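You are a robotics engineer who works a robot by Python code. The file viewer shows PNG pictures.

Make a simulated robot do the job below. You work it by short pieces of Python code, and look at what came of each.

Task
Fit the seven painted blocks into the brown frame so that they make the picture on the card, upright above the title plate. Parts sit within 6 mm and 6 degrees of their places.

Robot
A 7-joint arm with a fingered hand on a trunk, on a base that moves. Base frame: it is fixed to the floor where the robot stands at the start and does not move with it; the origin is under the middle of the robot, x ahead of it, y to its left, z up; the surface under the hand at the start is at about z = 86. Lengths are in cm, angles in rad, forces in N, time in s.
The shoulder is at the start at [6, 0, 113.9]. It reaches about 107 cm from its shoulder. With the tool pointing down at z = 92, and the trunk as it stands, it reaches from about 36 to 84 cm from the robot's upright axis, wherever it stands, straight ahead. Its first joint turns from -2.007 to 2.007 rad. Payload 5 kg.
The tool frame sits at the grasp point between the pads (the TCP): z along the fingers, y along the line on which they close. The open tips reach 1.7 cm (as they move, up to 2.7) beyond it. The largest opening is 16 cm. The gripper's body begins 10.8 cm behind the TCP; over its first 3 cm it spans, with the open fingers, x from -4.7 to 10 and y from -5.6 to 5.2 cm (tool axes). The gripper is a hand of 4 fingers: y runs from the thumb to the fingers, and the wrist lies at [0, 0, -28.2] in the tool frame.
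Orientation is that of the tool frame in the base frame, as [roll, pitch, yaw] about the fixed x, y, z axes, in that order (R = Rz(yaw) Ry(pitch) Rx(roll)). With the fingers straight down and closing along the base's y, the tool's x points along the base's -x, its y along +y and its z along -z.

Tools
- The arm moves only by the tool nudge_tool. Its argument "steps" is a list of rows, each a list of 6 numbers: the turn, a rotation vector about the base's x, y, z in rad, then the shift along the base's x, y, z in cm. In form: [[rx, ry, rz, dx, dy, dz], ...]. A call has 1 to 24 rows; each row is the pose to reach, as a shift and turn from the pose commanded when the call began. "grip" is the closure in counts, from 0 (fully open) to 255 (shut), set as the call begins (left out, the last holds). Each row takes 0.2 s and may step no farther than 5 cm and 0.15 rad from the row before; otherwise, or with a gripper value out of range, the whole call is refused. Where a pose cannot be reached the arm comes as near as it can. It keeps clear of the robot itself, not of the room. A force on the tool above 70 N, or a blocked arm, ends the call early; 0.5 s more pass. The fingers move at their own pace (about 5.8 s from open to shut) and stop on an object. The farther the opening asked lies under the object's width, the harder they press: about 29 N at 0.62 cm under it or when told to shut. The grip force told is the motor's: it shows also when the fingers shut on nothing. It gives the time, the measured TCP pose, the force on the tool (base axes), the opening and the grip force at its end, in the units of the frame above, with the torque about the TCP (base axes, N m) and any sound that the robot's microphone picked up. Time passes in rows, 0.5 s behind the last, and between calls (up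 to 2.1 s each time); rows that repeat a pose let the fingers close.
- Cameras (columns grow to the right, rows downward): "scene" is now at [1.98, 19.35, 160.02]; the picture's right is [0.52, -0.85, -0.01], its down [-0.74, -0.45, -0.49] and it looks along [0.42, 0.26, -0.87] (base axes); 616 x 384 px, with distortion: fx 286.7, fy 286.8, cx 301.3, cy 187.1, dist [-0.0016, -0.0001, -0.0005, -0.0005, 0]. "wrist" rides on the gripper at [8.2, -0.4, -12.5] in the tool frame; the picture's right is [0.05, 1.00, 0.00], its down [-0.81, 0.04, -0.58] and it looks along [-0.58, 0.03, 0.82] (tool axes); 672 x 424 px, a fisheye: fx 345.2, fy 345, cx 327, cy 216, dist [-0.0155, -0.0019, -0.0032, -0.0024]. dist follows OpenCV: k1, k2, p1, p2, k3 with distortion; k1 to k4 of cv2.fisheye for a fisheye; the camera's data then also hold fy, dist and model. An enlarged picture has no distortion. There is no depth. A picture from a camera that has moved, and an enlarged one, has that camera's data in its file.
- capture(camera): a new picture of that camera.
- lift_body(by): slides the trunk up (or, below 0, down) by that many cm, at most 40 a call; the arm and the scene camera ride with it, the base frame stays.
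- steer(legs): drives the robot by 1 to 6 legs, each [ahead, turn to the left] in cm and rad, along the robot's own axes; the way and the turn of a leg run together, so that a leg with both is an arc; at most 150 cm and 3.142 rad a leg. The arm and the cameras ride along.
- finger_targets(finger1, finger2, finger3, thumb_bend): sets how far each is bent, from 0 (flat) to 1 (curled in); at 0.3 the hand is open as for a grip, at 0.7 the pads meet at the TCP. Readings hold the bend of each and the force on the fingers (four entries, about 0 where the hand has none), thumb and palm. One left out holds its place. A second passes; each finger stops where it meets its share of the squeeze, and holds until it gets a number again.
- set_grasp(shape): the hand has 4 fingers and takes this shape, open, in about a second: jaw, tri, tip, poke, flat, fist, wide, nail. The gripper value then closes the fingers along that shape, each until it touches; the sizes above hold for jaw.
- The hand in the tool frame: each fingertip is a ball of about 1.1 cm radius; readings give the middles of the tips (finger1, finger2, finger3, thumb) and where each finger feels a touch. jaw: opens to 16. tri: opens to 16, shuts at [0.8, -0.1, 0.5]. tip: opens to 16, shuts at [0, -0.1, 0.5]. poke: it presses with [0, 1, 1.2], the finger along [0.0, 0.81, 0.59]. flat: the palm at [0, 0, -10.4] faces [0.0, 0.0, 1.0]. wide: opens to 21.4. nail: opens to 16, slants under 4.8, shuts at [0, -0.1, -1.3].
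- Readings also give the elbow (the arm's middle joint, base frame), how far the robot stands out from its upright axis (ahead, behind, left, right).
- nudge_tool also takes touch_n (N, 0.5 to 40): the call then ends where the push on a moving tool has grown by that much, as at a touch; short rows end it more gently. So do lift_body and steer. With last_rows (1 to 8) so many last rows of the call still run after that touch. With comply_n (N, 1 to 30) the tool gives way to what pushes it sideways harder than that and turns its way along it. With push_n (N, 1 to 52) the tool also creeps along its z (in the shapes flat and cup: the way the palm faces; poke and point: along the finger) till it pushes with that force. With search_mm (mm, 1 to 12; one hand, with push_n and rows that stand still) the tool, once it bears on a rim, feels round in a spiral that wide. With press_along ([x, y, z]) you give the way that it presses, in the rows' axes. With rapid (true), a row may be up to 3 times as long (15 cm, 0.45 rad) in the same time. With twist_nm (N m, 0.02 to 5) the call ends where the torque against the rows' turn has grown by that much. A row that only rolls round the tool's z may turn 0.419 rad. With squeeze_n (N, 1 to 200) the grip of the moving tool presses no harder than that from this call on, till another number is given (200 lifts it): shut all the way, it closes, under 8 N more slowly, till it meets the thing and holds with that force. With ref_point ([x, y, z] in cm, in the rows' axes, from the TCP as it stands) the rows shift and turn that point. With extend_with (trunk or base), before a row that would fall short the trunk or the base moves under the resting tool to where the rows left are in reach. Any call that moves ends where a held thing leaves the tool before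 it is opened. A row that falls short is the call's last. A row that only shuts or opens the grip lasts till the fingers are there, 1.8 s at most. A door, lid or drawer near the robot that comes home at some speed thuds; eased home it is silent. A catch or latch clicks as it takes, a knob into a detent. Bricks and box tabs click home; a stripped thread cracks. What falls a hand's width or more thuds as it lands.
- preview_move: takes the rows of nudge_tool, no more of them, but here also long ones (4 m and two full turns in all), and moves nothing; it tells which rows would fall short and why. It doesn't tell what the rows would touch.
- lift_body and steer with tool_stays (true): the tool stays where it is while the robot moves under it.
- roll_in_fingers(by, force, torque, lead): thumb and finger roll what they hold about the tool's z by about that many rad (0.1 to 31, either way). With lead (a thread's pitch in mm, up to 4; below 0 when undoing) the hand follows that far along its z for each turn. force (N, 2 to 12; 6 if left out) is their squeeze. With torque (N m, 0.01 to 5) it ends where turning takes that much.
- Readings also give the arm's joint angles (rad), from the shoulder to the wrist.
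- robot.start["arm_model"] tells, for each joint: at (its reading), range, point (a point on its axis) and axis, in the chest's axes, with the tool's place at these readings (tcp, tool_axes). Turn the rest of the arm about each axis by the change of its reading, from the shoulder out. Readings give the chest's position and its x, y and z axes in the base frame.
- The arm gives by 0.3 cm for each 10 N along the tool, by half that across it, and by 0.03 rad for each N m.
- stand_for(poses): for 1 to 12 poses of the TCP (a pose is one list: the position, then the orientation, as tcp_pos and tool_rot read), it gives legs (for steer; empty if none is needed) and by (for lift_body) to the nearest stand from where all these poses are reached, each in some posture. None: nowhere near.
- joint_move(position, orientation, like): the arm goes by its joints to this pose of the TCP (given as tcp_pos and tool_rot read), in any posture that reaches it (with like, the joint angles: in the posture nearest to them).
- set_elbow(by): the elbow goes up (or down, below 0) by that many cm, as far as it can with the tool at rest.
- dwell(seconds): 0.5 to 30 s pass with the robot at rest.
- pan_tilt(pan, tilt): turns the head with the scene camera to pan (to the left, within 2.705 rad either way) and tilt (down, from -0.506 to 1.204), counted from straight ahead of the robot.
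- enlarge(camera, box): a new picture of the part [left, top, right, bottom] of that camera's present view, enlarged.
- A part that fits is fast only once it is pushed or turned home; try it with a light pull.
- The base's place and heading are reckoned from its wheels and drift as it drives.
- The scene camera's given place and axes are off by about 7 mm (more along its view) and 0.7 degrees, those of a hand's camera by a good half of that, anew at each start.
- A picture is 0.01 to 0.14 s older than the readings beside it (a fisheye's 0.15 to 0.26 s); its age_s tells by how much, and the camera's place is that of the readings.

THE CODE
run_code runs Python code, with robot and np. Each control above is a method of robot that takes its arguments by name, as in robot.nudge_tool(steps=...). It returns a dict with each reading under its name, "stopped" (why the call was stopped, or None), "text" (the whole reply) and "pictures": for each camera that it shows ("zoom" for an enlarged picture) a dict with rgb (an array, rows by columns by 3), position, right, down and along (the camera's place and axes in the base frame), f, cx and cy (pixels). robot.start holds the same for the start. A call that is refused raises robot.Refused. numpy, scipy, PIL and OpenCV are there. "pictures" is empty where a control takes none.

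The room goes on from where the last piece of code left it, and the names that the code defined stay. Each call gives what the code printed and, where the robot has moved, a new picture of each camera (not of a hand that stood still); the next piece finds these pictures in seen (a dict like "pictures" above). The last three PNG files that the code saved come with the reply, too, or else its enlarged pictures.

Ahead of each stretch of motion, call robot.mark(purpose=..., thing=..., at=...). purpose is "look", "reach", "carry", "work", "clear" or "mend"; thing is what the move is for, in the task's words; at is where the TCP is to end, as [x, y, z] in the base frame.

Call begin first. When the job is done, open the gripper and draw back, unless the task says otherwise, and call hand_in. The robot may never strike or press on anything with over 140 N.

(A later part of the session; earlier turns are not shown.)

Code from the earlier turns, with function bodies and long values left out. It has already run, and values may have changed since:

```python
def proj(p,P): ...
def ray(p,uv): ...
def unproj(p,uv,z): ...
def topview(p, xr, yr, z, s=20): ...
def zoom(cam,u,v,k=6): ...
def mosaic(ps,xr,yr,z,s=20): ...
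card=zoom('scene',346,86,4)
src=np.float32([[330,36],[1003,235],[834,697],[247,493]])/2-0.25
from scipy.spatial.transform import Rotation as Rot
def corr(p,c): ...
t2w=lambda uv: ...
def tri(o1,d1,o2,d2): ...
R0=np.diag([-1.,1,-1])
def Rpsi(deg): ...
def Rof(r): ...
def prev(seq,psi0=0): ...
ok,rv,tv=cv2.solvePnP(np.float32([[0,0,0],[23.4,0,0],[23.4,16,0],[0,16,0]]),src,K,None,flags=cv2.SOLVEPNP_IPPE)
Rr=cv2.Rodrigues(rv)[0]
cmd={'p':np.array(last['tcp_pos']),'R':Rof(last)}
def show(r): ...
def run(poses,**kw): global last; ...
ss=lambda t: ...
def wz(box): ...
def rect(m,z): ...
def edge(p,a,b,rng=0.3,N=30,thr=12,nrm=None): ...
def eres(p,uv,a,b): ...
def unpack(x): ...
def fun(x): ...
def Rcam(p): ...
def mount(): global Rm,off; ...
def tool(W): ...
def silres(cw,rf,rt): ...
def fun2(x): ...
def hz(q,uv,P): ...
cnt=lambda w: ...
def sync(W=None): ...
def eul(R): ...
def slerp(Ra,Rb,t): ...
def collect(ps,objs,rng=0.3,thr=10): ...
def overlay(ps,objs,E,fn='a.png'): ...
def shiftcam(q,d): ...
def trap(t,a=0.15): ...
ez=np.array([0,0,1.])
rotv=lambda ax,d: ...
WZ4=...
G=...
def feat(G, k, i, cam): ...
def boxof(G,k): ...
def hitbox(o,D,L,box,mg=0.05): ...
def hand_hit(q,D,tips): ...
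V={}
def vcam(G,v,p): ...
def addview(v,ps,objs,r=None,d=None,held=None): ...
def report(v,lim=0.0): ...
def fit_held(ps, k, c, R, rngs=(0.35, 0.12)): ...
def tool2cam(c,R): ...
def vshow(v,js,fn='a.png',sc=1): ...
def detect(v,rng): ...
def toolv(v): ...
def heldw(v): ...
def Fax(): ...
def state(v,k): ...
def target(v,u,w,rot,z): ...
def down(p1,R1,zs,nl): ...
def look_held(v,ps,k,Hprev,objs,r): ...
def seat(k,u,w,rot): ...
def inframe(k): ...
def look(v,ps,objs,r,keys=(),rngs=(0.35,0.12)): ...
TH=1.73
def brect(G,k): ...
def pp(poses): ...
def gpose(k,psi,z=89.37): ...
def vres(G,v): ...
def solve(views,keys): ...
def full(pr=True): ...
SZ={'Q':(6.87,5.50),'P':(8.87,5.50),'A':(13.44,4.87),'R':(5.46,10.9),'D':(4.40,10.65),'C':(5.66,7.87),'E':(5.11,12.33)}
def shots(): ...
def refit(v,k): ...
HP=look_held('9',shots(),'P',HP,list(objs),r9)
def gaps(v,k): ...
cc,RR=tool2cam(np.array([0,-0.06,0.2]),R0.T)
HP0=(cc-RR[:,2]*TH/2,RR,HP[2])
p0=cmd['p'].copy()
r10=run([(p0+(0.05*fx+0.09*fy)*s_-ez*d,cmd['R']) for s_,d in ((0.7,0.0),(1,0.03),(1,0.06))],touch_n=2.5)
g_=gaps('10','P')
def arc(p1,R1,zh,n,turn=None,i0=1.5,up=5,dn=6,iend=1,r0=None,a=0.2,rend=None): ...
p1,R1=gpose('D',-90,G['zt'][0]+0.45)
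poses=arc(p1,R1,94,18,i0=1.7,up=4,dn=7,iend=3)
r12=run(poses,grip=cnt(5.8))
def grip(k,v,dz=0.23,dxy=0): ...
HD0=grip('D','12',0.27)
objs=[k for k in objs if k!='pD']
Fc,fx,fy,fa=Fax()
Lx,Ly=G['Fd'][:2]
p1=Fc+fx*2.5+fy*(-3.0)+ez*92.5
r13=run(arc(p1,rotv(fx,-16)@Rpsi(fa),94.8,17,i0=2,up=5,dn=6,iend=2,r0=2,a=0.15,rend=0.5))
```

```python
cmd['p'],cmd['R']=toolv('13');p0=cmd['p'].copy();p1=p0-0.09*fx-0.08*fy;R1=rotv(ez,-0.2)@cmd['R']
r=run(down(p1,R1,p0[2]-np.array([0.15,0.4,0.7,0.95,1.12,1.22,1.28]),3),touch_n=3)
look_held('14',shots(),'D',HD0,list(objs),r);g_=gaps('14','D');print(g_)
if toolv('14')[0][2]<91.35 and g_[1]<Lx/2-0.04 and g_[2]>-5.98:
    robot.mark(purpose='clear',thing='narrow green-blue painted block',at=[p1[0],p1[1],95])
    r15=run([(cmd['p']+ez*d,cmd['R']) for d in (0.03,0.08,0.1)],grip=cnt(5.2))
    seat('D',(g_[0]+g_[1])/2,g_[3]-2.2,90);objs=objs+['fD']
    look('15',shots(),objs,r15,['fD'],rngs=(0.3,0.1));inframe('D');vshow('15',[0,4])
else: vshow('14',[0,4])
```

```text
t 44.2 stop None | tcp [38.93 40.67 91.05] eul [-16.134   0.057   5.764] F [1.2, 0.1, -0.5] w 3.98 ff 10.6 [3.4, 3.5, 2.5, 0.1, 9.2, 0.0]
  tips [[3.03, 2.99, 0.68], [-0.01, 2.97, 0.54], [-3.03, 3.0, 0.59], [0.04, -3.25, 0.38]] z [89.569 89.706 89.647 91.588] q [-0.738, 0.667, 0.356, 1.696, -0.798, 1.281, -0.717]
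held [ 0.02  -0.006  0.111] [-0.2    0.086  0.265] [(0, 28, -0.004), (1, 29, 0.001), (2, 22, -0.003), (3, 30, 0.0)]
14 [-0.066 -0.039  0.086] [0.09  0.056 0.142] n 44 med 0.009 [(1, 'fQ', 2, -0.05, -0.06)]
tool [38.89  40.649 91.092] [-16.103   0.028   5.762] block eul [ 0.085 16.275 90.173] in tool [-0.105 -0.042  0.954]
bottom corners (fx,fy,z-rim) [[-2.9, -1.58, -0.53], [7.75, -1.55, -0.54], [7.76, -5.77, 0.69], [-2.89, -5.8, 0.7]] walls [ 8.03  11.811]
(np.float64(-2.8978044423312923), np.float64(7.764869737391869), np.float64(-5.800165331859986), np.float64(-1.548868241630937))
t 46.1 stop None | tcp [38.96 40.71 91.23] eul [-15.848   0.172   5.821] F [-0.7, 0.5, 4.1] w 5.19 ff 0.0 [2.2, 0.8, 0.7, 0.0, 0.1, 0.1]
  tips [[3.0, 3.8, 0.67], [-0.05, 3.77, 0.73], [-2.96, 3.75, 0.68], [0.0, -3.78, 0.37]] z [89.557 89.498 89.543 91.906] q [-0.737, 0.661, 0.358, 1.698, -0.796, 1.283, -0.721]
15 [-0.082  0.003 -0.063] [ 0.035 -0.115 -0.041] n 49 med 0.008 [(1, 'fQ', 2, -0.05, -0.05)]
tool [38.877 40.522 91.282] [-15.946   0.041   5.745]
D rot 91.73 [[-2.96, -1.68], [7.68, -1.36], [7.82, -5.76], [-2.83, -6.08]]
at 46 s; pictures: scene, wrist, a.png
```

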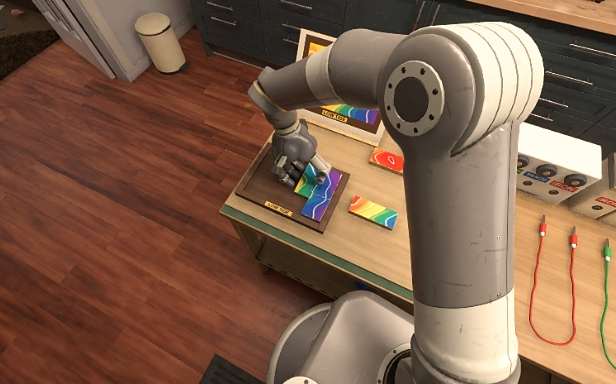

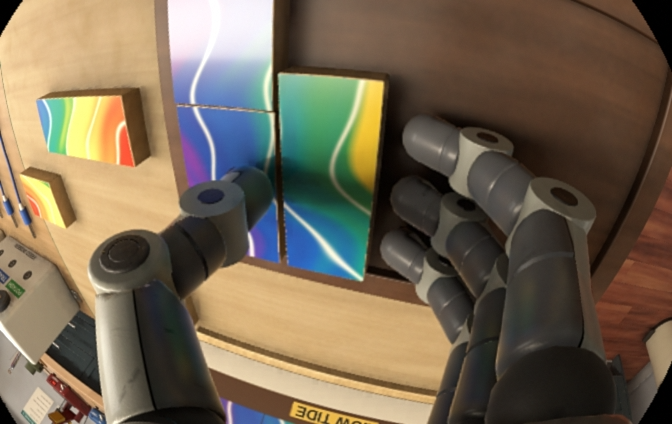

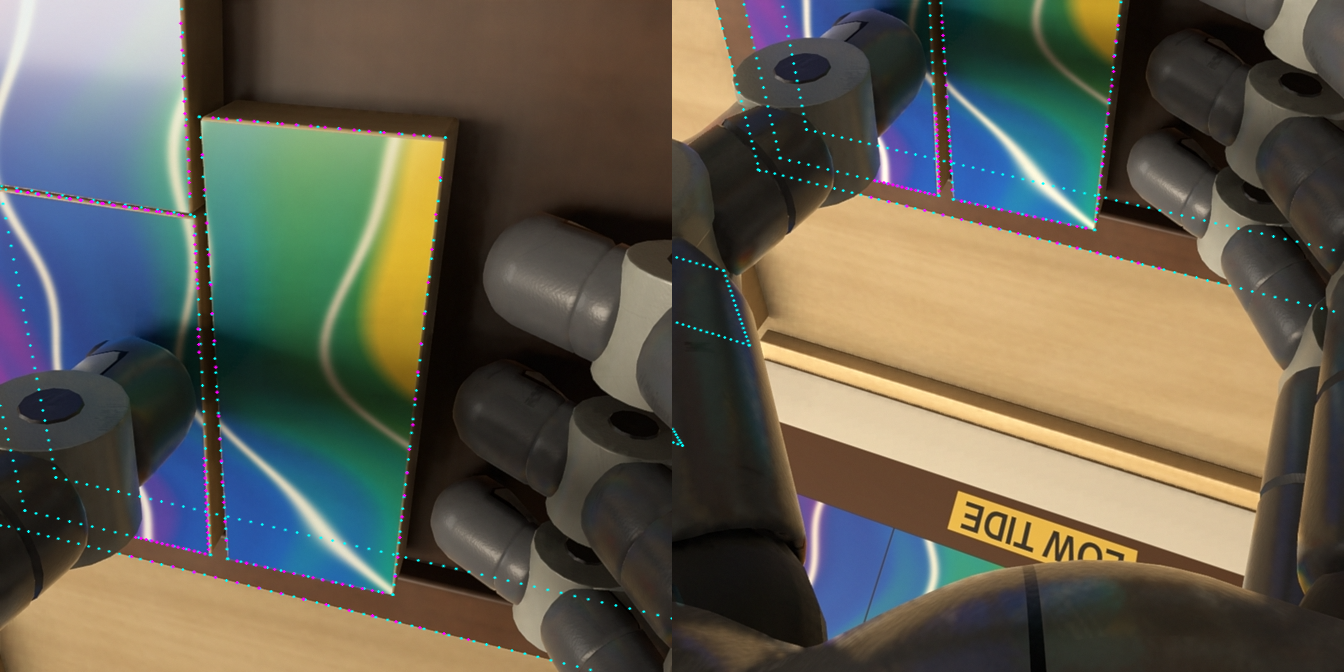

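```python
qc=vcam(G,'S0',card);q4=vcam(G,'4',WZ4[4])
X,e=tri(qc['position'],ray(qc,src[2]),q4['position'],ray(q4,(247,601)));print(X,e)
cp=lambda u,v:Rcam(qc)@(Rr@np.array([u,v,0])+tv[:,0])
sc=np.linalg.norm(X-qc['position'])/np.linalg.norm(cp(23.4,16));print(sc)
nc=Rcam(qc)@Rr[:,2]
def oncard(q,uv):
    d=ray(q,uv);return q['position']+d*((X-q['position'])@nc)/(d@nc)
cTR=oncard(qc,(570.5,88.5));cBR=oncard(q4,(200,474));cBL=oncard(qc,(76.5,290));print(cTR,cBR,cBL)
cTL=cTR+cBL-cBR
cardpts=np.array([cBR+(cBL-cBR)*a+(cTR-cBR)*b for a in np.linspace(0,1,60) for b in np.linspace(0,1,50)])
def handpts(w):
    out=[]
    for x,sg,rr in ((3,1,1.5),(0,1,1.5),(-3,1,1.5),(0,-1,1.8)):
        y=w/2+1.1;pts=np.array([[x,sg*y,.6],[x,sg*(y+1.5),-1.5],[x,sg*(4.8+0.55*y),-5.6],[x,sg*4,-11]])
        for a,b in zip(pts[:-1],pts[1:]):
            for s_ in np.linspace(0,1,5): out.append([*(a+(b-a)*s_),rr])
    out+=[[0,0,-14,6.5],[9,0,-13.5,2.5],[0,0,-21,5.5],[0,0,-28,7]]
    return np.array(out)
def cardclear(poses,w):
    h=handpts(w);return [round(float((np.linalg.norm((p+h[:,:3]@R.T)[:,None]-cardpts,axis=2).min(1)-h[:,3]).min()),1) for p,R in poses]
p1,R1=gpose('A',0,G['zt'][0]+0.45)
poses=arc(p1,R1,94.5,20,i0=2,up=4.5,dn=7,iend=3,r0=2,rend=8)
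# swing right first so that the hand passes beside the card
p0=cmd['p']
for i,(p,R) in enumerate(poses): p[1]=p0[1]+(p1[1]-p0[1])*ss((i+1-2)/11)-1.0*np.sin(np.pi*ss((i+1-8)/9))
pp(poses);print(cardclear(poses,6.2))
```

```text
[64.386 32.437 92.742] 0.007622131403072861
1.0656719251476154
[ 73.302  29.846 110.629] [62.541 28.828 88.266] [59.564 60.377 88.024]
[38.88 40.52 91.69] [-15.9   0.    5.7]
[38.88 40.52 92.62] [-15.9   0.    5.7]
[39.26 40.01 93.67] [-15.4   0.    5.8]
[40.35 38.62 94.39] [-14.    0.    6.1]
[42.03 36.54 94.5 ] [-12.    0.    6.4]
[44.2  33.97 94.5 ] [-10.    0.    6.7]
[46.75 31.11 94.5 ] [-8.   0.   7.1]
[49.56 28.14 94.5 ] [-6.   0.   7.4]
[52.54 25.17 94.5 ] [-4.   0.   7.7]
[55.57 22.32 94.5 ] [-2.   0.   8.1]
[58.54 19.9  94.5 ] [-0.5  0.   8.3]
[61.36 18.27 94.5 ] [-0.   0.   8.4]
[63.9  17.76 94.5 ] [-0.   0.   8.4]
[66.07 18.   94.22] [-0.   0.   8.4]
[67.75 18.34 93.51] [-0.   0.   8.4]
[68.84 18.62 92.52] [-0.   0.   8.4]
[69.23 18.73 91.46] [-0.   0.   8.4]
[69.23 18.73 90.48] [-0.   0.   8.4]
[69.23 18.73 89.76] [-0.   0.   8.4]
[69.23 18.73 89.48] [-0.   0.   8.4]
[18.1, 18.2, 18.0, 17.3, 16.0, 14.2, 12.1, 9.9, 7.6, 5.3, 4.4, 3.9, 3.1, 2.4, 2.4, 2.2, 2.2, 2.4, 2.4, 2.3]
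at 46 s; pictures: none, as the robot has not moved
```

```python
robot.mark(purpose='reach',thing='long yellow-green painted block',at=list(p1))
r16=run(poses,grip=cnt(6.2))
def shots(): return [wz([195,20,475,320]),wz([180,0,490,130]),wz([400,40,620,260]),wz([50,40,280,260]),wz([170,240,470,400])]
look('16',shots(),objs,r16);print(p1,eul(R1));full();report('16',0.05);print(toolv('16')[0]);[inframe(k) for k in 'QPD'];vshow('16',[0,1])
```

```text
t 50.4 stop None | tcp [69.32 19.04 89.21] eul [-0.206  0.229  8.113] F [-0.4, 0.3, -0.5] w 6.14 ff 0.1 [0.0, 0.0, 0.1, 0.0, 0.0, 0.0]
  tips [[3.03, 4.2, 0.67], [-0.01, 4.24, 0.74], [-2.99, 4.26, 0.61], [-0.01, -4.28, 0.42]] z [88.537 88.455 88.573 88.805] q [-0.086, 0.829, 0.332, 1.391, -0.611, 1.129, -1.529]
16 [-0.163  0.136  0.173] [ 0.062 -0.093 -0.054] n 20 med 0.009 [(1, 'pR', 0, 0.07, 0.07), (2, 'pR', 0, 0.06, 0.07)]
tool [69.236 19.015 89.49 ] [-0.117  0.158  7.97 ]
[69.227 18.728 89.482] [0.   0.   8.39]
cost 384.87579264395237
{'cw': [-0.22, -0.098, 0.108, -0.011, -0.0, 0.003], 'zt': [89.021], 'zs': [90.281], 'F': [36.277, 43.51, 0.102], 'Fd': [16.068, 23.622, 1.783, 89.26, 88.49], 'T': [-8.915, -0.005, 1.3, 7.978], 'bl': [-0.003], 'pA': [69.302, 18.698, 0.146], 'pR': [57.916, 23.18, 0.101], 'pQ': [59.816, 9.822, 0.103], 'pD': [48.964, 22.274, 0.104], 'pC': [50.345, 8.834, 0.104], 'pE': [40.147, 20.363, 0.102], 'pP': [30.385, 22.875, 0.102], 'sA': [13.392, 4.826], 'sR': [5.434, 10.87], 'sQ': [6.833, 5.435], 'sD': [4.329, 10.621], 'sC': [5.654, 7.854], 'sE': [5.073, 12.326], 'sP': [8.826, 5.417], 'fQ': [32.782, 34.104, 0.098], 'fP': [40.575, 34.98, 3.243], 'fD': [39.082, 40.062, 1.703]}
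16 [-0.056  0.105  0.152] [ 0.082 -0.02  -0.031] n 20 med 0.005 []
[69.327 18.992 89.459]
Q rot -0.2 [[-0.99, -6.26], [-1.01, -11.76], [-7.88, -11.74], [-7.86, -6.24]]
P rot 179.99 [[-1.03, -11.67], [-1.03, -6.17], [7.84, -6.17], [7.84, -11.67]]
D rot 91.72 [[-2.95, -1.68], [7.7, -1.36], [7.83, -5.75], [-2.82, -6.07]]
at 50 s; pictures: scene, wrist, a.png
```

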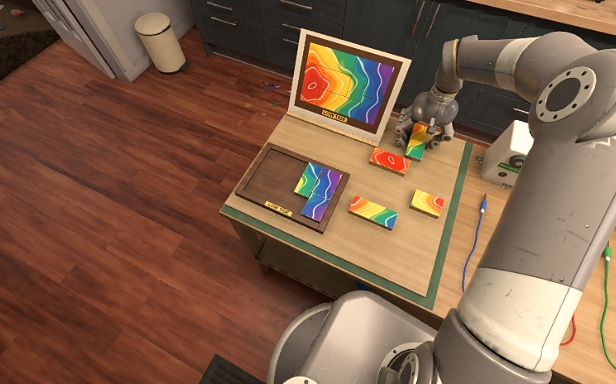

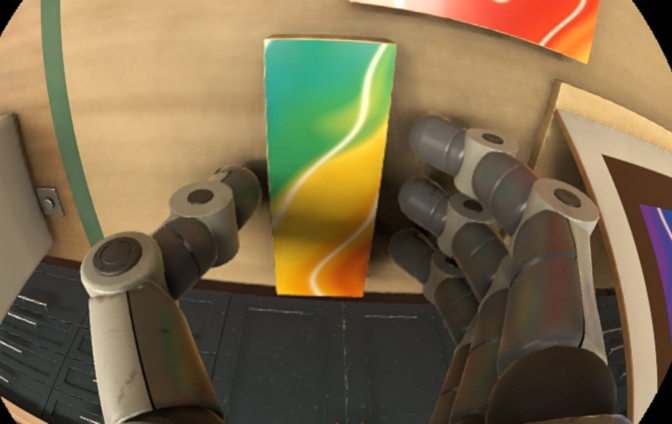

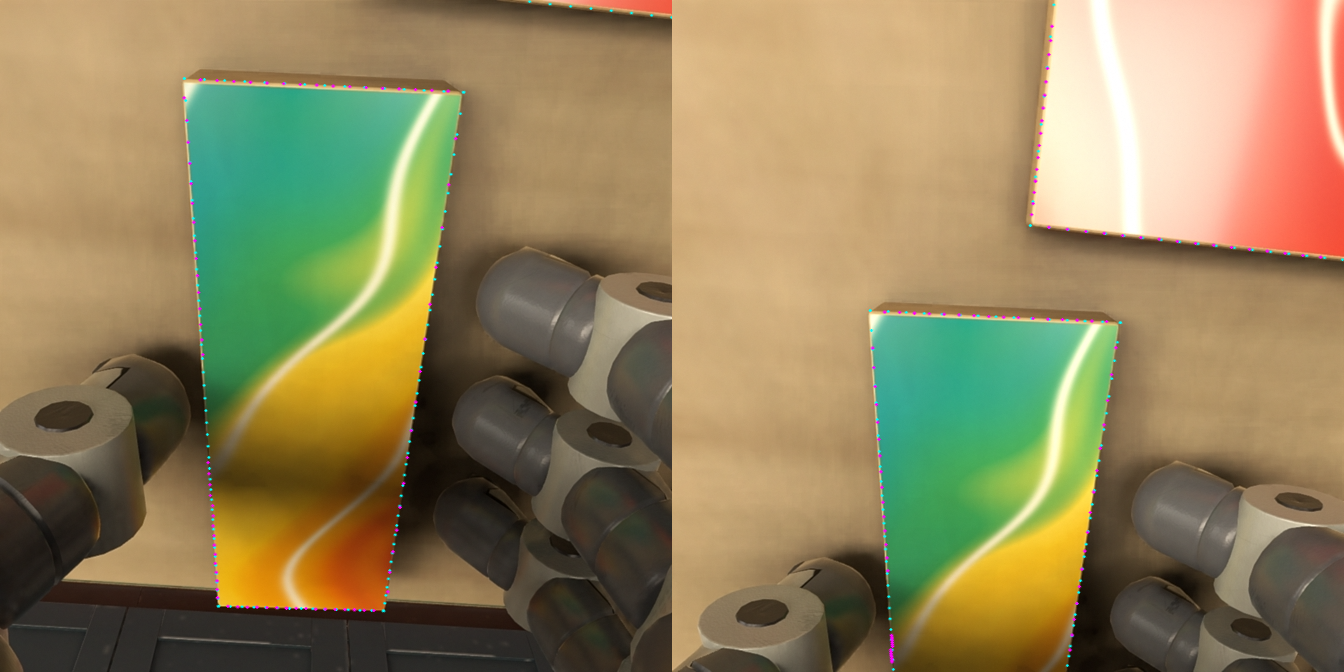

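```python
HA0=grip('A','16',0.27,np.array([0,-0.2,0]));objs=[k for k in objs if k!='pA']
Fc,fx,fy,fa=Fax();Lx,Ly=G['Fd'][:2]
p1=Fc+fx*5.5+fy*5.95+ez*91.75;p0=cmd['p'].copy();n=22
poses=arc(p1,Rpsi(fa+90),94.8,n,i0=2,up=5,dn=7,iend=2.5,r0=5,a=0.15,rend=2)
for i,(p,R) in enumerate(poses):
    p[0]=p0[0]+(p1[0]-p0[0])*ss((i+1-2.3)/13.5);p[1]=p0[1]+(p1[1]-p0[1])*ss((i+1-6)/13.5)
def blockclear(poses,k):
    h=np.array([[a*max(SZ[k])/2,b*min(SZ[k])/2,c] for a in np.linspace(-1,1,9) for b in (-1,1) for c in (0.2,1.95)])
    return [round(float(np.linalg.norm((p+h@R.T)[:,None]-cardpts,axis=2).min()),1) for p,R in poses]
c1,c2=cardclear(poses,4.8),blockclear(poses,'A');print(c1,c2);assert min(c1)>2 and min(c2)>3
r17=run(poses)
HA=look_held('17',shots(),'A',HA0,list(objs),r17);print(p1);vshow('17',[0,1])
```

```text
t 51.8 stop None | tcp [69.37 18.76 89.23] eul [-0.091  0.229  8.113] F [0.3, -0.4, 0.0] w 4.43 ff 9.8 [3.1, 3.3, 2.7, 0.0, 9.1, 0.1]
  tips [[3.05, 3.16, 0.68], [-0.02, 3.37, 0.73], [-3.04, 3.24, 0.68], [0.03, -3.52, 0.39]] z [88.557 88.495 88.533 88.846] q [-0.082, 0.831, 0.332, 1.393, -0.611, 1.126, -1.532]
[[2.97, 2.44, 0.75], [0.01, 2.43, 0.6], [-2.98, 2.4, 0.59], [0.01, -2.52, 0.39]]
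[2.6, 2.6, 2.4, 2.5, 2.0, 2.5, 3.7, 4.8, 6.8, 9.8, 11.0, 12.7, 14.1, 15.1, 15.5, 15.3, 14.7, 14.2, 13.9, 13.6, 13.5, 13.4] [8.4, 8.4, 8.3, 8.2, 7.9, 7.5, 6.1, 3.8, 4.2, 5.3, 7.7, 10.2, 12.3, 14.1, 15.4, 16.0, 16.3, 16.7, 17.0, 17.0, 16.9, 16.9]
Traceback (most recent call last):
  File "code30", line 11, in <module>
    c1,c2=cardclear(poses,4.8),blockclear(poses,'A');print(c1,c2);assert min(c1)>2 and min(c2)>3
                                                                         ^^^^^^^^^^^^^^^^^^^^^^^
AssertionError
at 52 s; pictures: scene, wrist
```

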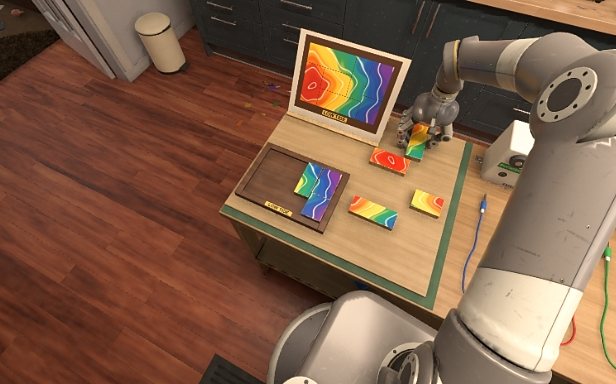

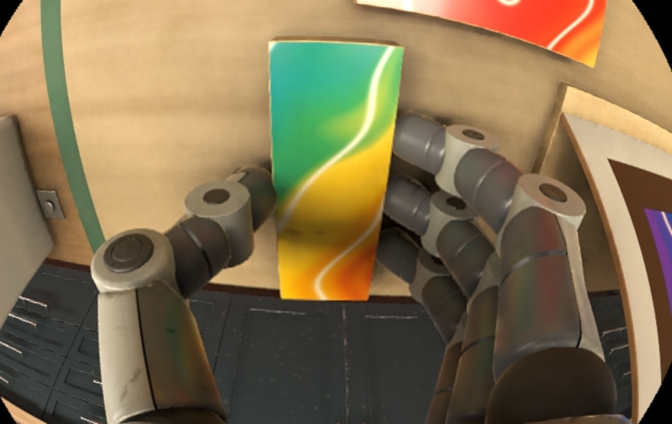

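```python
for i,(p,R) in enumerate(poses): p[1]-=1.2*np.sin(np.pi*np.clip((i+1-2)/9,0,1))
c1,c2=cardclear(poses,4.8),blockclear(poses,'A');print(min(c1),min(c2));assert min(c1)>2 and min(c2)>3
def pv(poses):
    rows=[];v=np.zeros(3)
    for p,R in poses:
        rv=Rot.from_matrix(R@cmd['R'].T).as_rotvec();n_=np.linalg.norm(rv)
        if n_>1e-6 and np.linalg.norm(rv*(n_-2*np.pi)/n_-v)<np.linalg.norm(rv-v): rv=rv*(n_-2*np.pi)/n_
        v=rv;rows.append([float(x) for x in (*rv,*(p-cmd['p']))])
    t=robot.preview_move(steps=rows)['text'];print(t.split('\n')[0]);assert t.startswith('every row'),t
pv(poses)
robot.mark(purpose='carry',thing='long yellow-green painted block',at=[p1[0],p1[1]-1,91.1])
r17=run(poses)
HA=look_held('17',shots(),'A',HA0,list(objs),r17);print(p1);vshow('17',[0,1])
```

```text
2.6 4.4
every row is in reach
t 56.5 stop None | tcp [41.07 49.95 91.69] eul [-0.206 -0.057 96.119] F [-0.7, 0.3, -1.1] w 4.42 ff 10.3 [3.1, 3.4, 2.8, 0.0, 9.3, 0.1]
  tips [[3.05, 3.16, 0.68], [-0.02, 3.37, 0.73], [-3.04, 3.24, 0.68], [0.03, -3.52, 0.39]] z [90.996 90.948 91.001 91.313] q [-0.51, 0.778, 0.679, 1.585, -0.888, 1.143, -2.182]
held [-0.146  0.014  0.105] [-0.311 -0.548  0.795] [(0, 30, -0.001), (1, 27, 0.002), (2, 29, -0.002), (3, 30, 0.004)]
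17 [-0.308 -0.116  0.068] [-0.054 -0.115  0.011] n 22 med 0.011 []
tool [40.998 49.781 91.733] [-0.363  0.083 96.024] block eul [-0.593 -0.687 90.986] in tool [ 0.171 -0.049  0.96 ]
bottom corners (fx,fy,z-rim) [[2.85, 12.27, 0.7], [7.72, 12.36, 0.75], [7.95, -1.08, 0.59], [3.08, -1.16, 0.54]] walls [ 8.034 11.811]
[41.144 49.988 91.75 ]
at 57 s; pictures: scene, wrist, a.png
```

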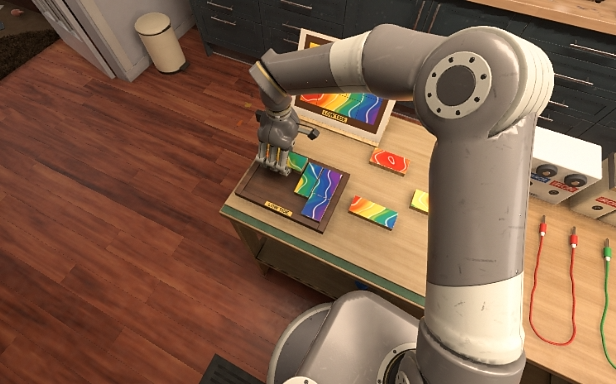

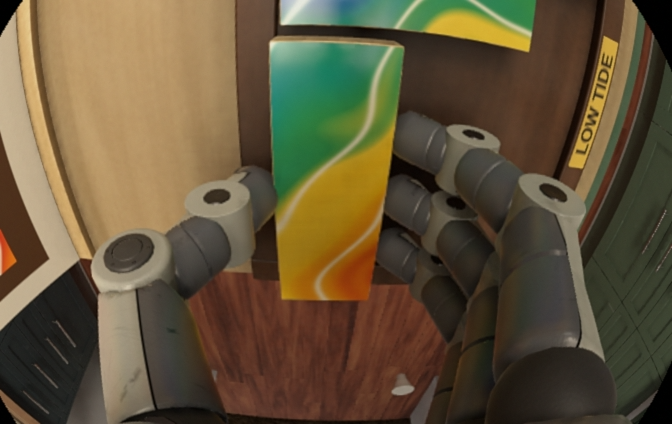

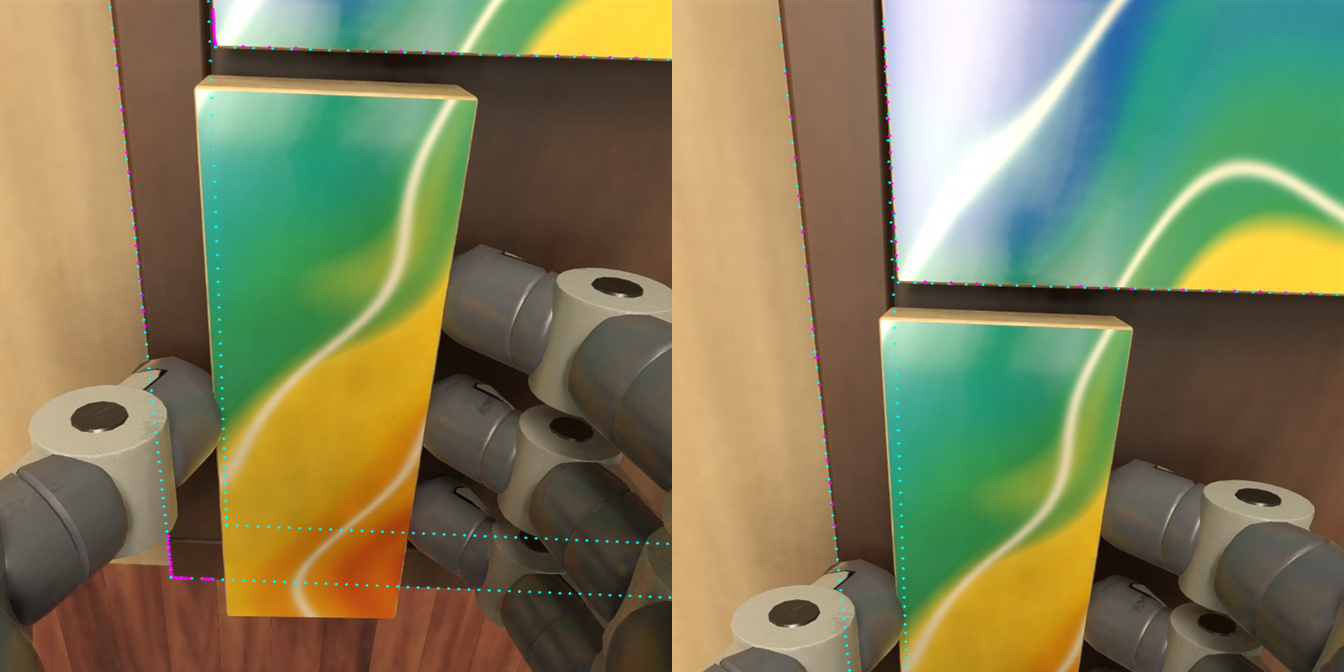

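```python
V['17']['ps']+=[wz([530,10,660,200]),wz([220,220,420,330])]
detect('17',0.15);full();report('17',0.05);HA,_=fit_held(V['17']['ps'][:1],'A',HA0[0]+HA0[1][:,2]*TH/2,HA0[1]);V['17']['held']=HA;state('17','A')
def target(v,u,w,rot):
    # level the tool, set the block's yaw, and put its centre at (u,w)
    Fc,fx,fy,fa=Fax();c,R=heldw(v);tp,tR=toolv(v);by=Rot.from_matrix(R).as_euler('xyz',degrees=True)[2]
    R1=Rpsi(eul(tR)[2]+(fa+rot-by+180)%360-180);p=Fc+u*fx+w*fy+R1@tR.T@(tp-c);p[2]=tp[2];cmd['p'],cmd['R']=tp,tR
    return p,R1
Fc,fx,fy,fa=Fax();Lx,Ly=G['Fd'][:2];zr=G['Fd'][3]+1.78
p1,R1=target('17',Lx/2-2.435-0.11,4.86,90);print(p1,eul(R1))
r18=run(down(p1,R1,zr+np.array([0.6,0.48,0.38,0.32,0.3,0.28,0.26,0.22]),7.5),touch_n=5)
def shots2(): return shots()+[wz([530,10,660,200]),wz([220,220,420,330])]
HA=look_held('18',shots2(),'A',HA0,[k for k in objs if k not in ('fD','fP')],r18);vshow('18',[0,1])
```

```text
cost 427.73506622864977
{'cw': [-0.209, -0.099, 0.107, -0.011, -0.001, 0.004], 'zt': [89.011], 'zs': [90.272], 'F': [36.301, 43.533, 0.101], 'Fd': [16.07, 23.634, 1.782, 89.254, 88.483], 'T': [-8.918, -0.003, 1.302, 7.985], 'bl': [-0.002], 'pA': [69.315, 18.685, 0.146], 'pR': [57.929, 23.177, 0.1], 'pQ': [59.818, 9.815, 0.102], 'pD': [48.975, 22.278, 0.103], 'pC': [50.344, 8.835, 0.103], 'pE': [40.153, 20.374, 0.101], 'pP': [30.391, 22.894, 0.102], 'sA': [13.396, 4.827], 'sR': [5.435, 10.872], 'sQ': [6.836, 5.436], 'sD': [4.33, 10.622], 'sC': [5.655, 7.856], 'sE': [5.075, 12.328], 'sP': [8.831, 5.419], 'fQ': [32.797, 34.123, 0.098], 'fP': [40.596, 34.994, 3.243], 'fD': [39.131, 40.079, 1.701]}
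17 [-0.212 -0.112  0.042] [0.031 0.043 0.05 ] n 38 med 0.005 [(2, 'O', 2, 0.09, 0.08), (5, 'O', 2, 0.01, 0.07), (5, 'fQ', 0, 0.07, 0.06), (5, 'fP', 0, -0.08, -0.07)]
held [-0.145  0.015  0.105] [-0.316 -0.522  0.787] [(0, 30, -0.0), (1, 27, 0.002), (2, 29, -0.002), (3, 30, 0.006)]
tool [41.054 49.802 91.724] [-0.216 -0.018 96.062] block eul [-0.453 -0.763 91.012] in tool [ 0.172 -0.044  0.96 ]
bottom corners (fx,fy,z-rim) [[2.86, 12.27, 0.72], [7.73, 12.36, 0.75], [7.97, -1.08, 0.57], [3.1, -1.16, 0.54]] walls [ 8.035 11.817]
[41.213 49.09  91.724] [ 0.    0.   95.05]
t 58.5 stop None | tcp [41.22 49.22 91.12] eul [ 0.435  0.172 95.145] F [-0.7, 0.1, -1.0] w 4.42 ff 11.0 [3.5, 3.4, 2.5, 0.1, 9.3, 0.0]
  tips [[3.02, 3.26, 0.71], [-0.02, 3.37, 0.73], [-3.04, 3.24, 0.68], [0.03, -3.52, 0.39]] z [90.444 90.416 90.456 90.703] q [-0.497, 0.782, 0.675, 1.595, -0.881, 1.136, -2.175]
held [-0.12  -0.002  0.094] [-0.067 -0.008  0.871] [(0, 30, -0.0), (1, 27, -0.002), (2, 29, -0.002), (3, 30, -0.001)]
18 [ 0.011 -0.153 -0.158] [-0.073 -0.019  0.049] n 25 med 0.008 [(5, 'O', 2, 0.01, 0.07)]
tool [41.353 49.113 91.196] [ 0.477  0.133 95.114] block eul [ 0.494 -0.11  90.142] in tool [ 0.155 -0.057  0.972]
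bottom corners (fx,fy,z-rim) [[3.18, 11.6, 0.14], [8.05, 11.61, 0.1], [8.08, -1.83, 0.07], [3.21, -1.84, 0.11]] walls [ 8.035 11.817]
at 58 s; pictures: scene, wrist, a.png
```

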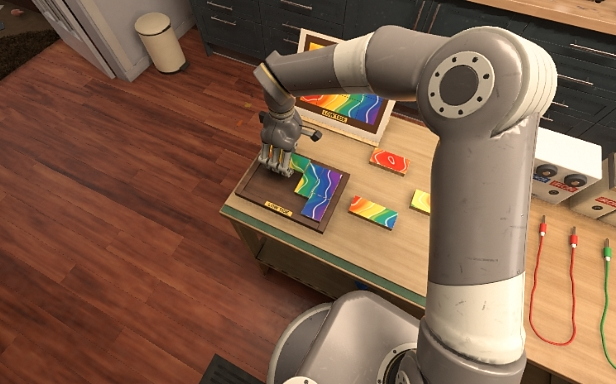

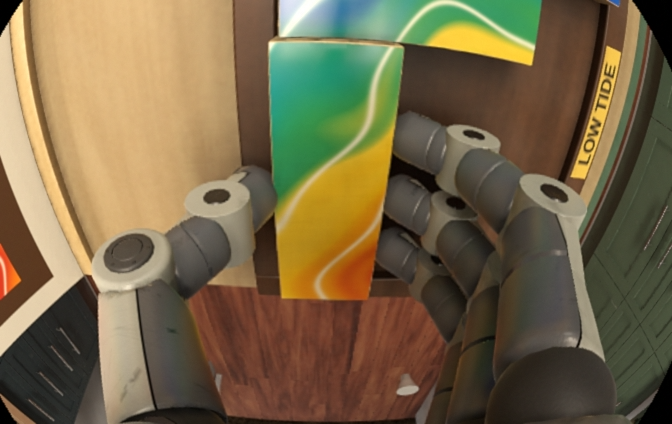

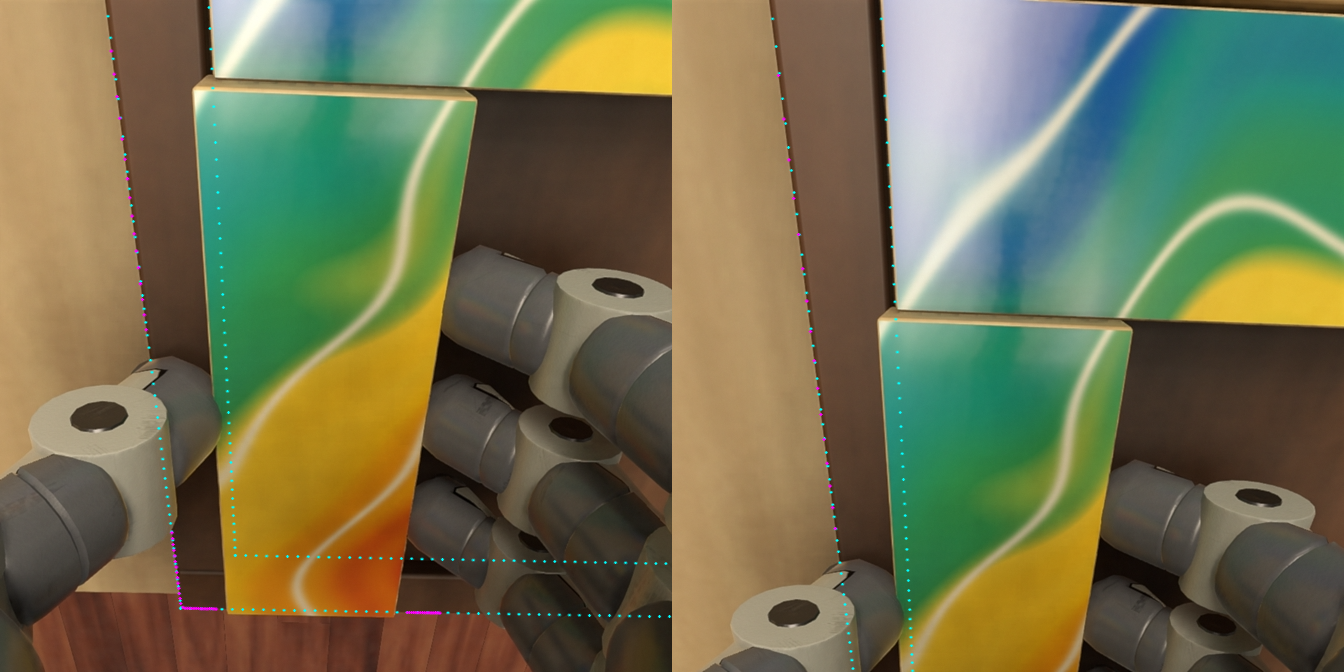

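```python
cmd['p'],cmd['R']=toolv('18');p0=cmd['p'].copy();R1=rotv(ez,-0.12)@cmd['R']
r=run([(p0+(-0.11*fx+0.05*fy)*s_-ez*d,R1) for s_,d in ((0.7,0.02),(1,0.07),(1,0.13))],touch_n=2.5)
fixed=[k for k in objs if k not in ('fD','fP')]
look_held('19',shots2(),'A',HA0,fixed,r);g_=gaps('19','A');print(g_)
if g_[1]<Lx/2-0.02 and g_[3]<Ly/2-0.05:
    robot.mark(purpose='clear',thing='long yellow-green painted block',at=[p0[0],p0[1],95])
    r20=run([(cmd['p'],cmd['R'])],grip=cnt(5.8))
    def moved(k):
        # keep the old pose for old views under another key
        n_=sum(x.startswith('f'+k) for x in G);old='f'+k+str(n_);G[old]=G['f'+k].copy()
        for vw in V.values():
            vw['objs']=[old if x=='f'+k else x for x in vw['objs']];vw['E']=[(j,old if x=='f'+k else x,i,uv) for j,x,i,uv in vw['E']]
    moved('D');moved('P');seat('D',2.5,-1.84-2.2,90)
    seat('A',(g_[0]+g_[1])/2,(g_[2]+g_[3])/2,90);objs=objs+['fA']
    look('20',shots2(),objs,r20,['fA','fD','fP'],rngs=(0.25,0.08));[inframe(k) for k in 'ADP'];vshow('20',[0,1])
else: vshow('19',[0,1])
```

```text
t 59.2 stop None | tcp [41.08 49.34 91.1 ] eul [ 0.32   0.057 95.03 ] F [0.3, 0.4, 0.1] w 4.42 ff 10.4 [3.5, 3.4, 2.5, 0.1, 10.3, 0.0]
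  tips [[3.02, 3.26, 0.71], [-0.02, 3.37, 0.73], [-3.04, 3.24, 0.68], [0.03, -3.52, 0.39]] z [90.411 90.389 90.435 90.69 ] q [-0.499, 0.782, 0.675, 1.597, -0.881, 1.133, -2.169]
held [-0.18  -0.003  0.107] [-0.072 -0.315  0.884] [(0, 30, -0.001), (1, 27, 0.002), (2, 25, -0.003), (3, 30, 0.004)]
19 [ 0.111 -0.123 -0.007] [-0.102  0.089 -0.009] n 25 med 0.005 [(5, 'O', 2, 0.02, 0.06)]
tool [41.257 49.174 91.096] [ 0.362  0.144 95.053] block eul [ 0.371 -0.404 90.093] in tool [ 0.21  -0.059  0.959]
bottom corners (fx,fy,z-rim) [[3.1, 11.62, 0.08], [7.97, 11.63, 0.05], [7.99, -1.81, -0.04], [3.12, -1.82, -0.01]] walls [ 8.035 11.817]
(np.float64(3.098954639495547), np.float64(7.9906733800183884), np.float64(-1.8192726961529744), np.float64(11.628507814685031))
t 60.5 stop None | tcp [41.09 49.27 91.14] eul [ 0.378  0.115 95.145] F [0.4, 0.1, -0.8] w 5.77 ff 0.0 [0.1, 0.1, 0.0, 0.0, 0.0, 0.0]
  tips [[2.95, 3.94, 0.62], [0.01, 3.89, 0.66], [-2.99, 3.87, 0.6], [-0.06, -4.21, 0.35]] z [90.552 90.506 90.56  90.762] q [-0.501, 0.784, 0.675, 1.597, -0.881, 1.133, -2.171]
20 [ 0.026 -0.06  -0.067] [-0.116  0.095  0.037] n 52 med 0.005 [(5, 'O', 2, 0.01, 0.06)]
tool [41.218 49.241 91.007] [ 0.425  0.208 95.13 ]
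A rot 90.16 [[3.0, 11.71], [7.87, 11.72], [7.91, -1.72], [3.04, -1.73]]
D rot 90.26 [[-2.84, -1.71], [7.81, -1.66], [7.83, -6.06], [-2.82, -6.11]]
P rot 180.12 [[-1.06, -11.52], [-1.08, -6.02], [7.79, -6.0], [7.81, -11.5]]
at 61 s; pictures: scene, wrist, a.png
```

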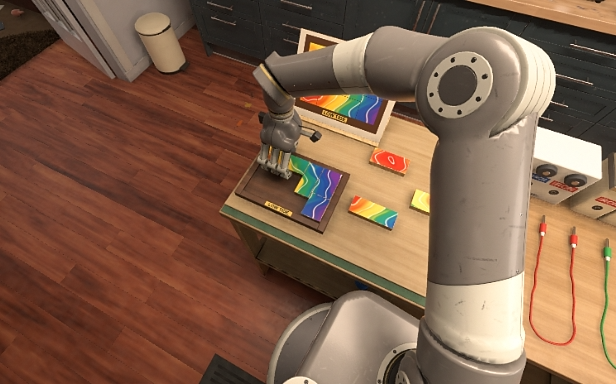

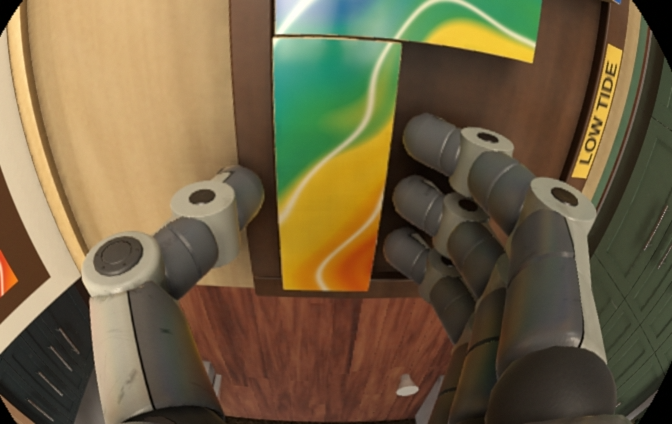

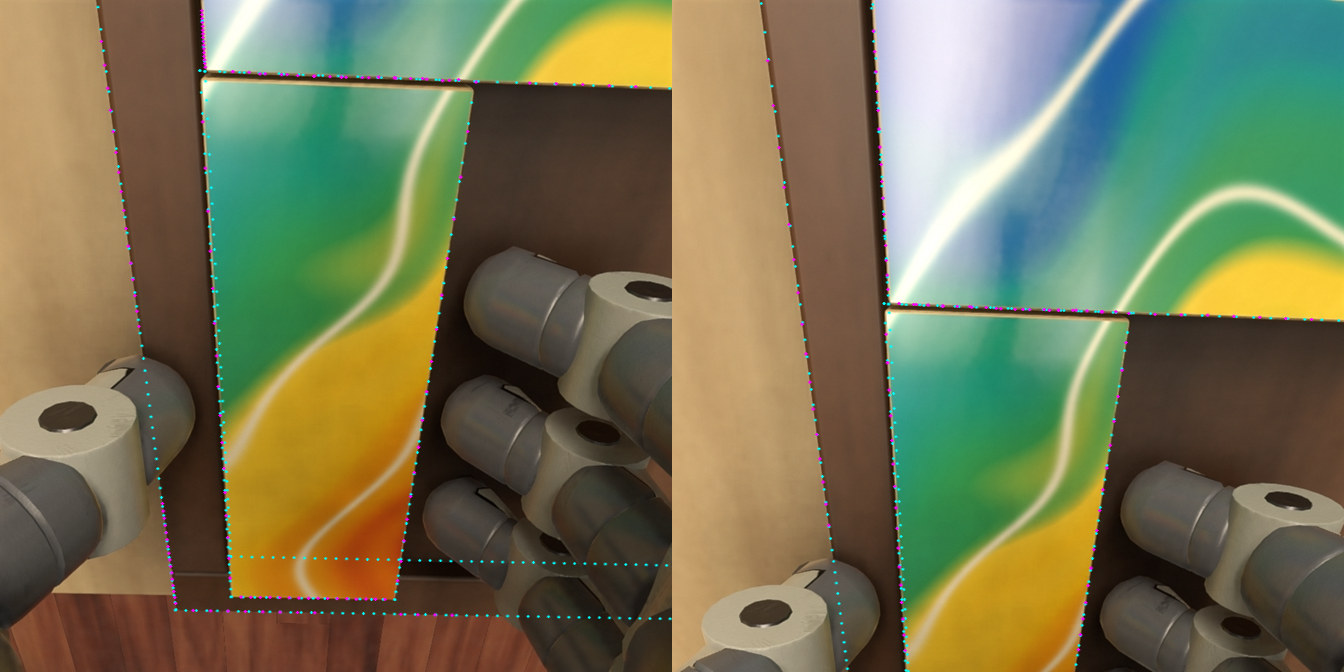

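```python
_detect2=detect
def detect(v,rng):
    _detect2(v,rng);keep=[];vw=V[v]
    for j,k,i,uv in vw['E']:
        if k[0]=='f':
            q=vcam(G,v,vw['ps'][j]);a,b=feat(G,k,i,q['position']);d=(b-a)/np.linalg.norm(b-a)
            P=unproj(q,uv,a[2])+0.5*np.array([-d[1],d[0],0]);ok=np.ones(len(P),bool)
            for kk in vw['objs']:
                if kk[0]=='f' and kk!=k:
                    c,R,h=boxof(G,kk);ok&=~(np.abs((P-c)@R)[:,:2]<h[:2]+0.1).all(1)
            uv=uv[ok]
            if len(uv)<4: continue
        keep.append((j,k,i,uv))
    vw['E']=keep
seat('A',5.47,4.93,90);seat('D',2.5,-1.84-2.2,90);G['fP']=G['fP1'].copy()
for v in ('11','13','14','15','17','20'): detect(v,0.12)
solve(['20'],['fA','fD','fP']);[inframe(k) for k in 'ADP'];cmd['p'],cmd['R']=toolv('20');print(cmd['p'])
p1,R1=gpose('E',90,G['zt'][0]+0.45)
poses=arc(p1,R1,94.3,17,i0=1.7,up=4,dn=7,iend=3);pv(poses)
robot.mark(purpose='reach',thing='long rainbow painted block',at=list(p1))
r21=run(poses,grip=cnt(6.6))
look('21',shots2(),objs,r21);print(p1,eul(R1));full();report('21',0.05);print(toolv('21')[0]);[inframe(k) for k in 'QPDA'];vshow('21',[0,4])
```

```text
A rot 90.1 [[3.0, 11.7], [7.87, 11.71], [7.89, -1.73], [3.02, -1.74]]
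D rot 90.29 [[-2.85, -1.77], [7.8, -1.72], [7.82, -6.12], [-2.83, -6.17]]
P rot 179.99 [[-1.03, -11.68], [-1.02, -6.18], [7.85, -6.18], [7.84, -11.68]]
[41.21  49.232 91.013]
every row is in reach
t 64.2 stop None | tcp [39.96 20.34 89.34] eul [ 0.149 -0.057 95.718] F [-1.0, -0.7, 0.3] w 6.53 ff 0.0 [0.0, 0.0, 0.0, 0.1, 0.0, 0.0]
  tips [[3.03, 4.31, 0.63], [0.0, 4.26, 0.77], [-3.11, 4.28, 0.64], [0.04, -4.53, 0.46]] z [88.718 88.581 88.714 88.868] q [0.134, 0.394, 0.759, 2.314, -0.679, 0.679, -2.402]
21 [-0.019  0.054  0.163] [-0.091  0.024 -0.024] n 42 med 0.01 [(0, 'pE', 0, 0.03, 0.05), (0, 'O', 1, -0.06, -0.06), (1, 'pE', 0, 0.04, 0.06), (3, 'pC', 2, 0.06, 0.06), (3, 'pE', 0, 0.03, 0.06), (3, 'pE', 1, -0.05, -0.05), (4, 'O', 1, -0.07, -0.06), (6, 'O', 1, -0.06, -0.06)]
tool [40.068 20.27  89.523] [ 0.17  -0.06  95.529]
[40.153 20.374 89.461] [ 0.     0.    95.776]
cost 419.5918560923288
{'cw': [-0.209, -0.087, 0.087, -0.01, -0.001, 0.004], 'zt': [89.021], 'zs': [90.282], 'F': [36.286, 43.557, 0.101], 'Fd': [16.081, 23.656, 1.783, 89.268, 88.497], 'T': [-8.925, -0.004, 1.307, 7.99], 'bl': [0.001], 'pA': [69.305, 18.696, 0.145], 'pR': [57.925, 23.191, 0.1], 'pQ': [59.805, 9.821, 0.102], 'pD': [48.968, 22.288, 0.103], 'pC': [50.345, 8.841, 0.102], 'pE': [40.147, 20.384, 0.101], 'pP': [30.375, 22.901, 0.102], 'sA': [13.386, 4.837], 'sR': [5.438, 10.875], 'sQ': [6.802, 5.439], 'sD': [4.333, 10.622], 'sC': [5.648, 7.849], 'sE': [5.054, 12.334], 'sP': [8.823, 5.426], 'fQ': [32.749, 34.137, 0.098], 'fP': [40.617, 35.026, 3.242], 'fD': [39.148, 39.895, 1.674], 'fD1': [39.123, 40.109, 1.702], 'fP1': [40.598, 35.013, 3.242], 'fA': [41.197, 49.084, 1.673]}
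21 [-0.     0.059  0.165] [-0.047  0.063  0.009] n 42 med 0.007 [(0, 'O', 1, -0.06, -0.06), (3, 'pC', 2, 0.07, 0.07), (3, 'pE', 1, -0.05, -0.06), (4, 'O', 1, -0.06, -0.06), (6, 'O', 1, -0.06, -0.05)]
[40.073 20.284 89.532]
Q rot -0.18 [[-1.03, -6.28], [-1.04, -11.78], [-7.91, -11.75], [-7.9, -6.25]]
P rot 179.94 [[-0.99, -11.67], [-0.98, -6.17], [7.89, -6.18], [7.88, -11.68]]
D rot 90.1 [[-2.85, -1.74], [7.8, -1.72], [7.81, -6.12], [-2.84, -6.14]]
A rot 90.08 [[3.0, 11.72], [7.87, 11.73], [7.89, -1.71], [3.02, -1.72]]
at 64 s; pictures: scene, wrist, a.png
```

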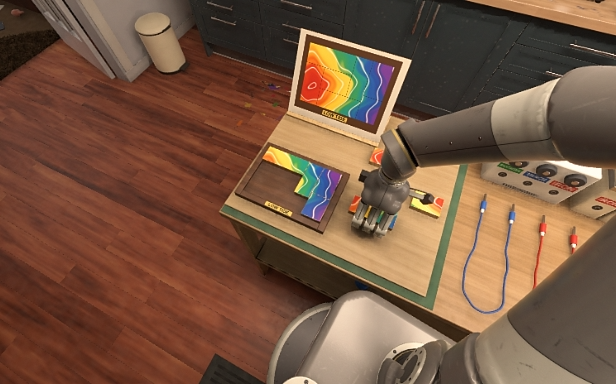

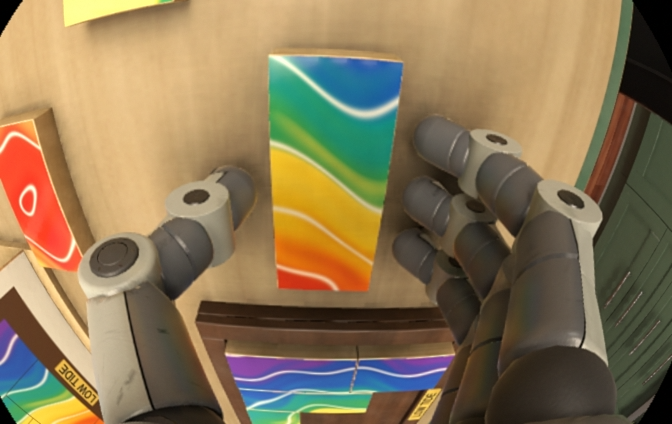

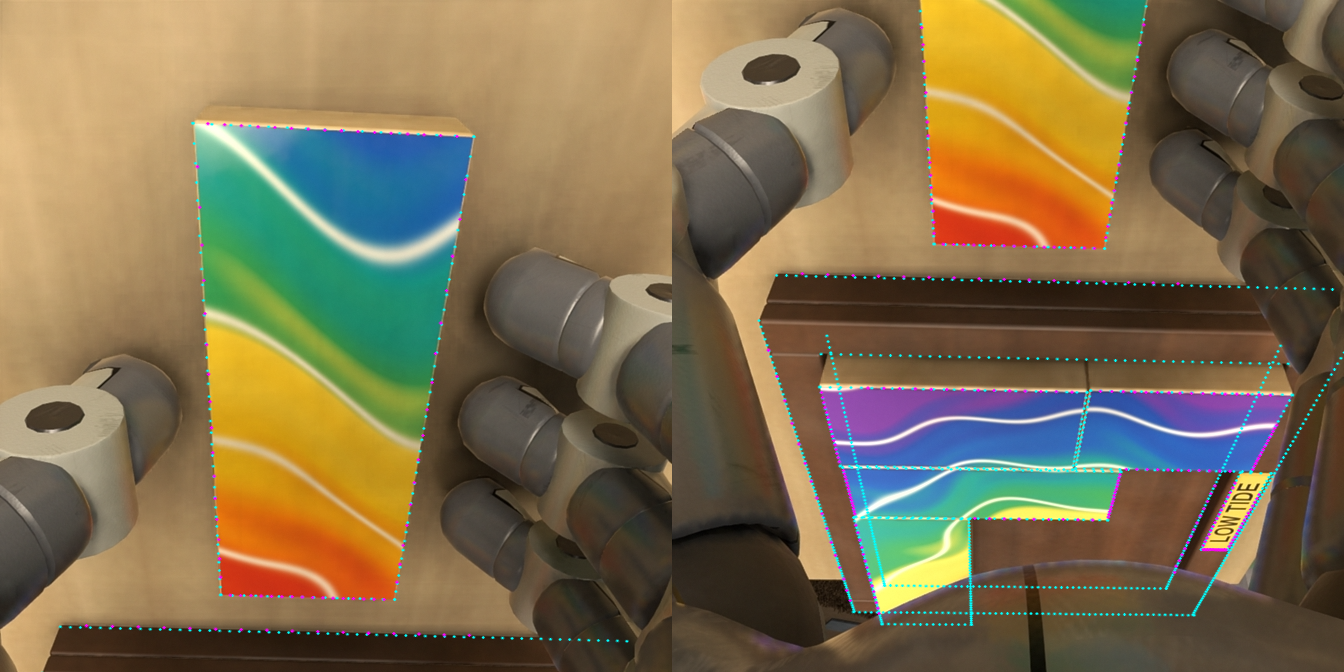

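```python
HE0=grip('E','21',0.29,np.array([0.03,0.12,0]));objs=[k for k in objs if k!='pE']
Fc,fx,fy,fa=Fax();Lx,Ly=G['Fd'][:2]
p1=Fc+fx*(-5.95)+fy*0.55+ez*91.75
poses=arc(p1,Rpsi(fa),94.5,16,i0=2.5,up=5,dn=6,iend=2.5);pv(poses)
robot.mark(purpose='carry',thing='long rainbow painted block',at=[p1[0]+0.6,p1[1]-0.5,91.1])
r22=run(poses)
HE=look_held('22',shots2(),'E',HE0,list(objs),r22);print(p1);vshow('22',[0,1])
```

```text
t 65.7 stop None | tcp [40.04 20.47 89.11] eul [ 0.034 -0.057 95.718] F [0.0, -0.7, -0.2] w 4.66 ff 10.0 [2.5, 3.2, 2.7, 0.1, 8.4, 0.0]
  tips [[3.06, 3.38, 0.59], [0.04, 3.44, 0.64], [-3.05, 3.38, 0.62], [0.03, -3.53, 0.31]] z [88.519 88.472 88.495 88.798] q [0.127, 0.4, 0.752, 2.311, -0.686, 0.675, -2.393]
[[3.02, 2.5, 0.64], [0.05, 2.55, 0.7], [-2.97, 2.49, 0.61], [0.05, -2.6, 0.37]]
every row is in reach
Traceback (most recent call last):
  File "code35", line 7, in <module>
    r22=run(poses)
  File "code6", line 23, in run
    r=robot.nudge_tool(steps=rows,**kw); last=r
Refused: row 5 steps farther than a row can; nothing moved
at 66 s; pictures: scene, wrist
```

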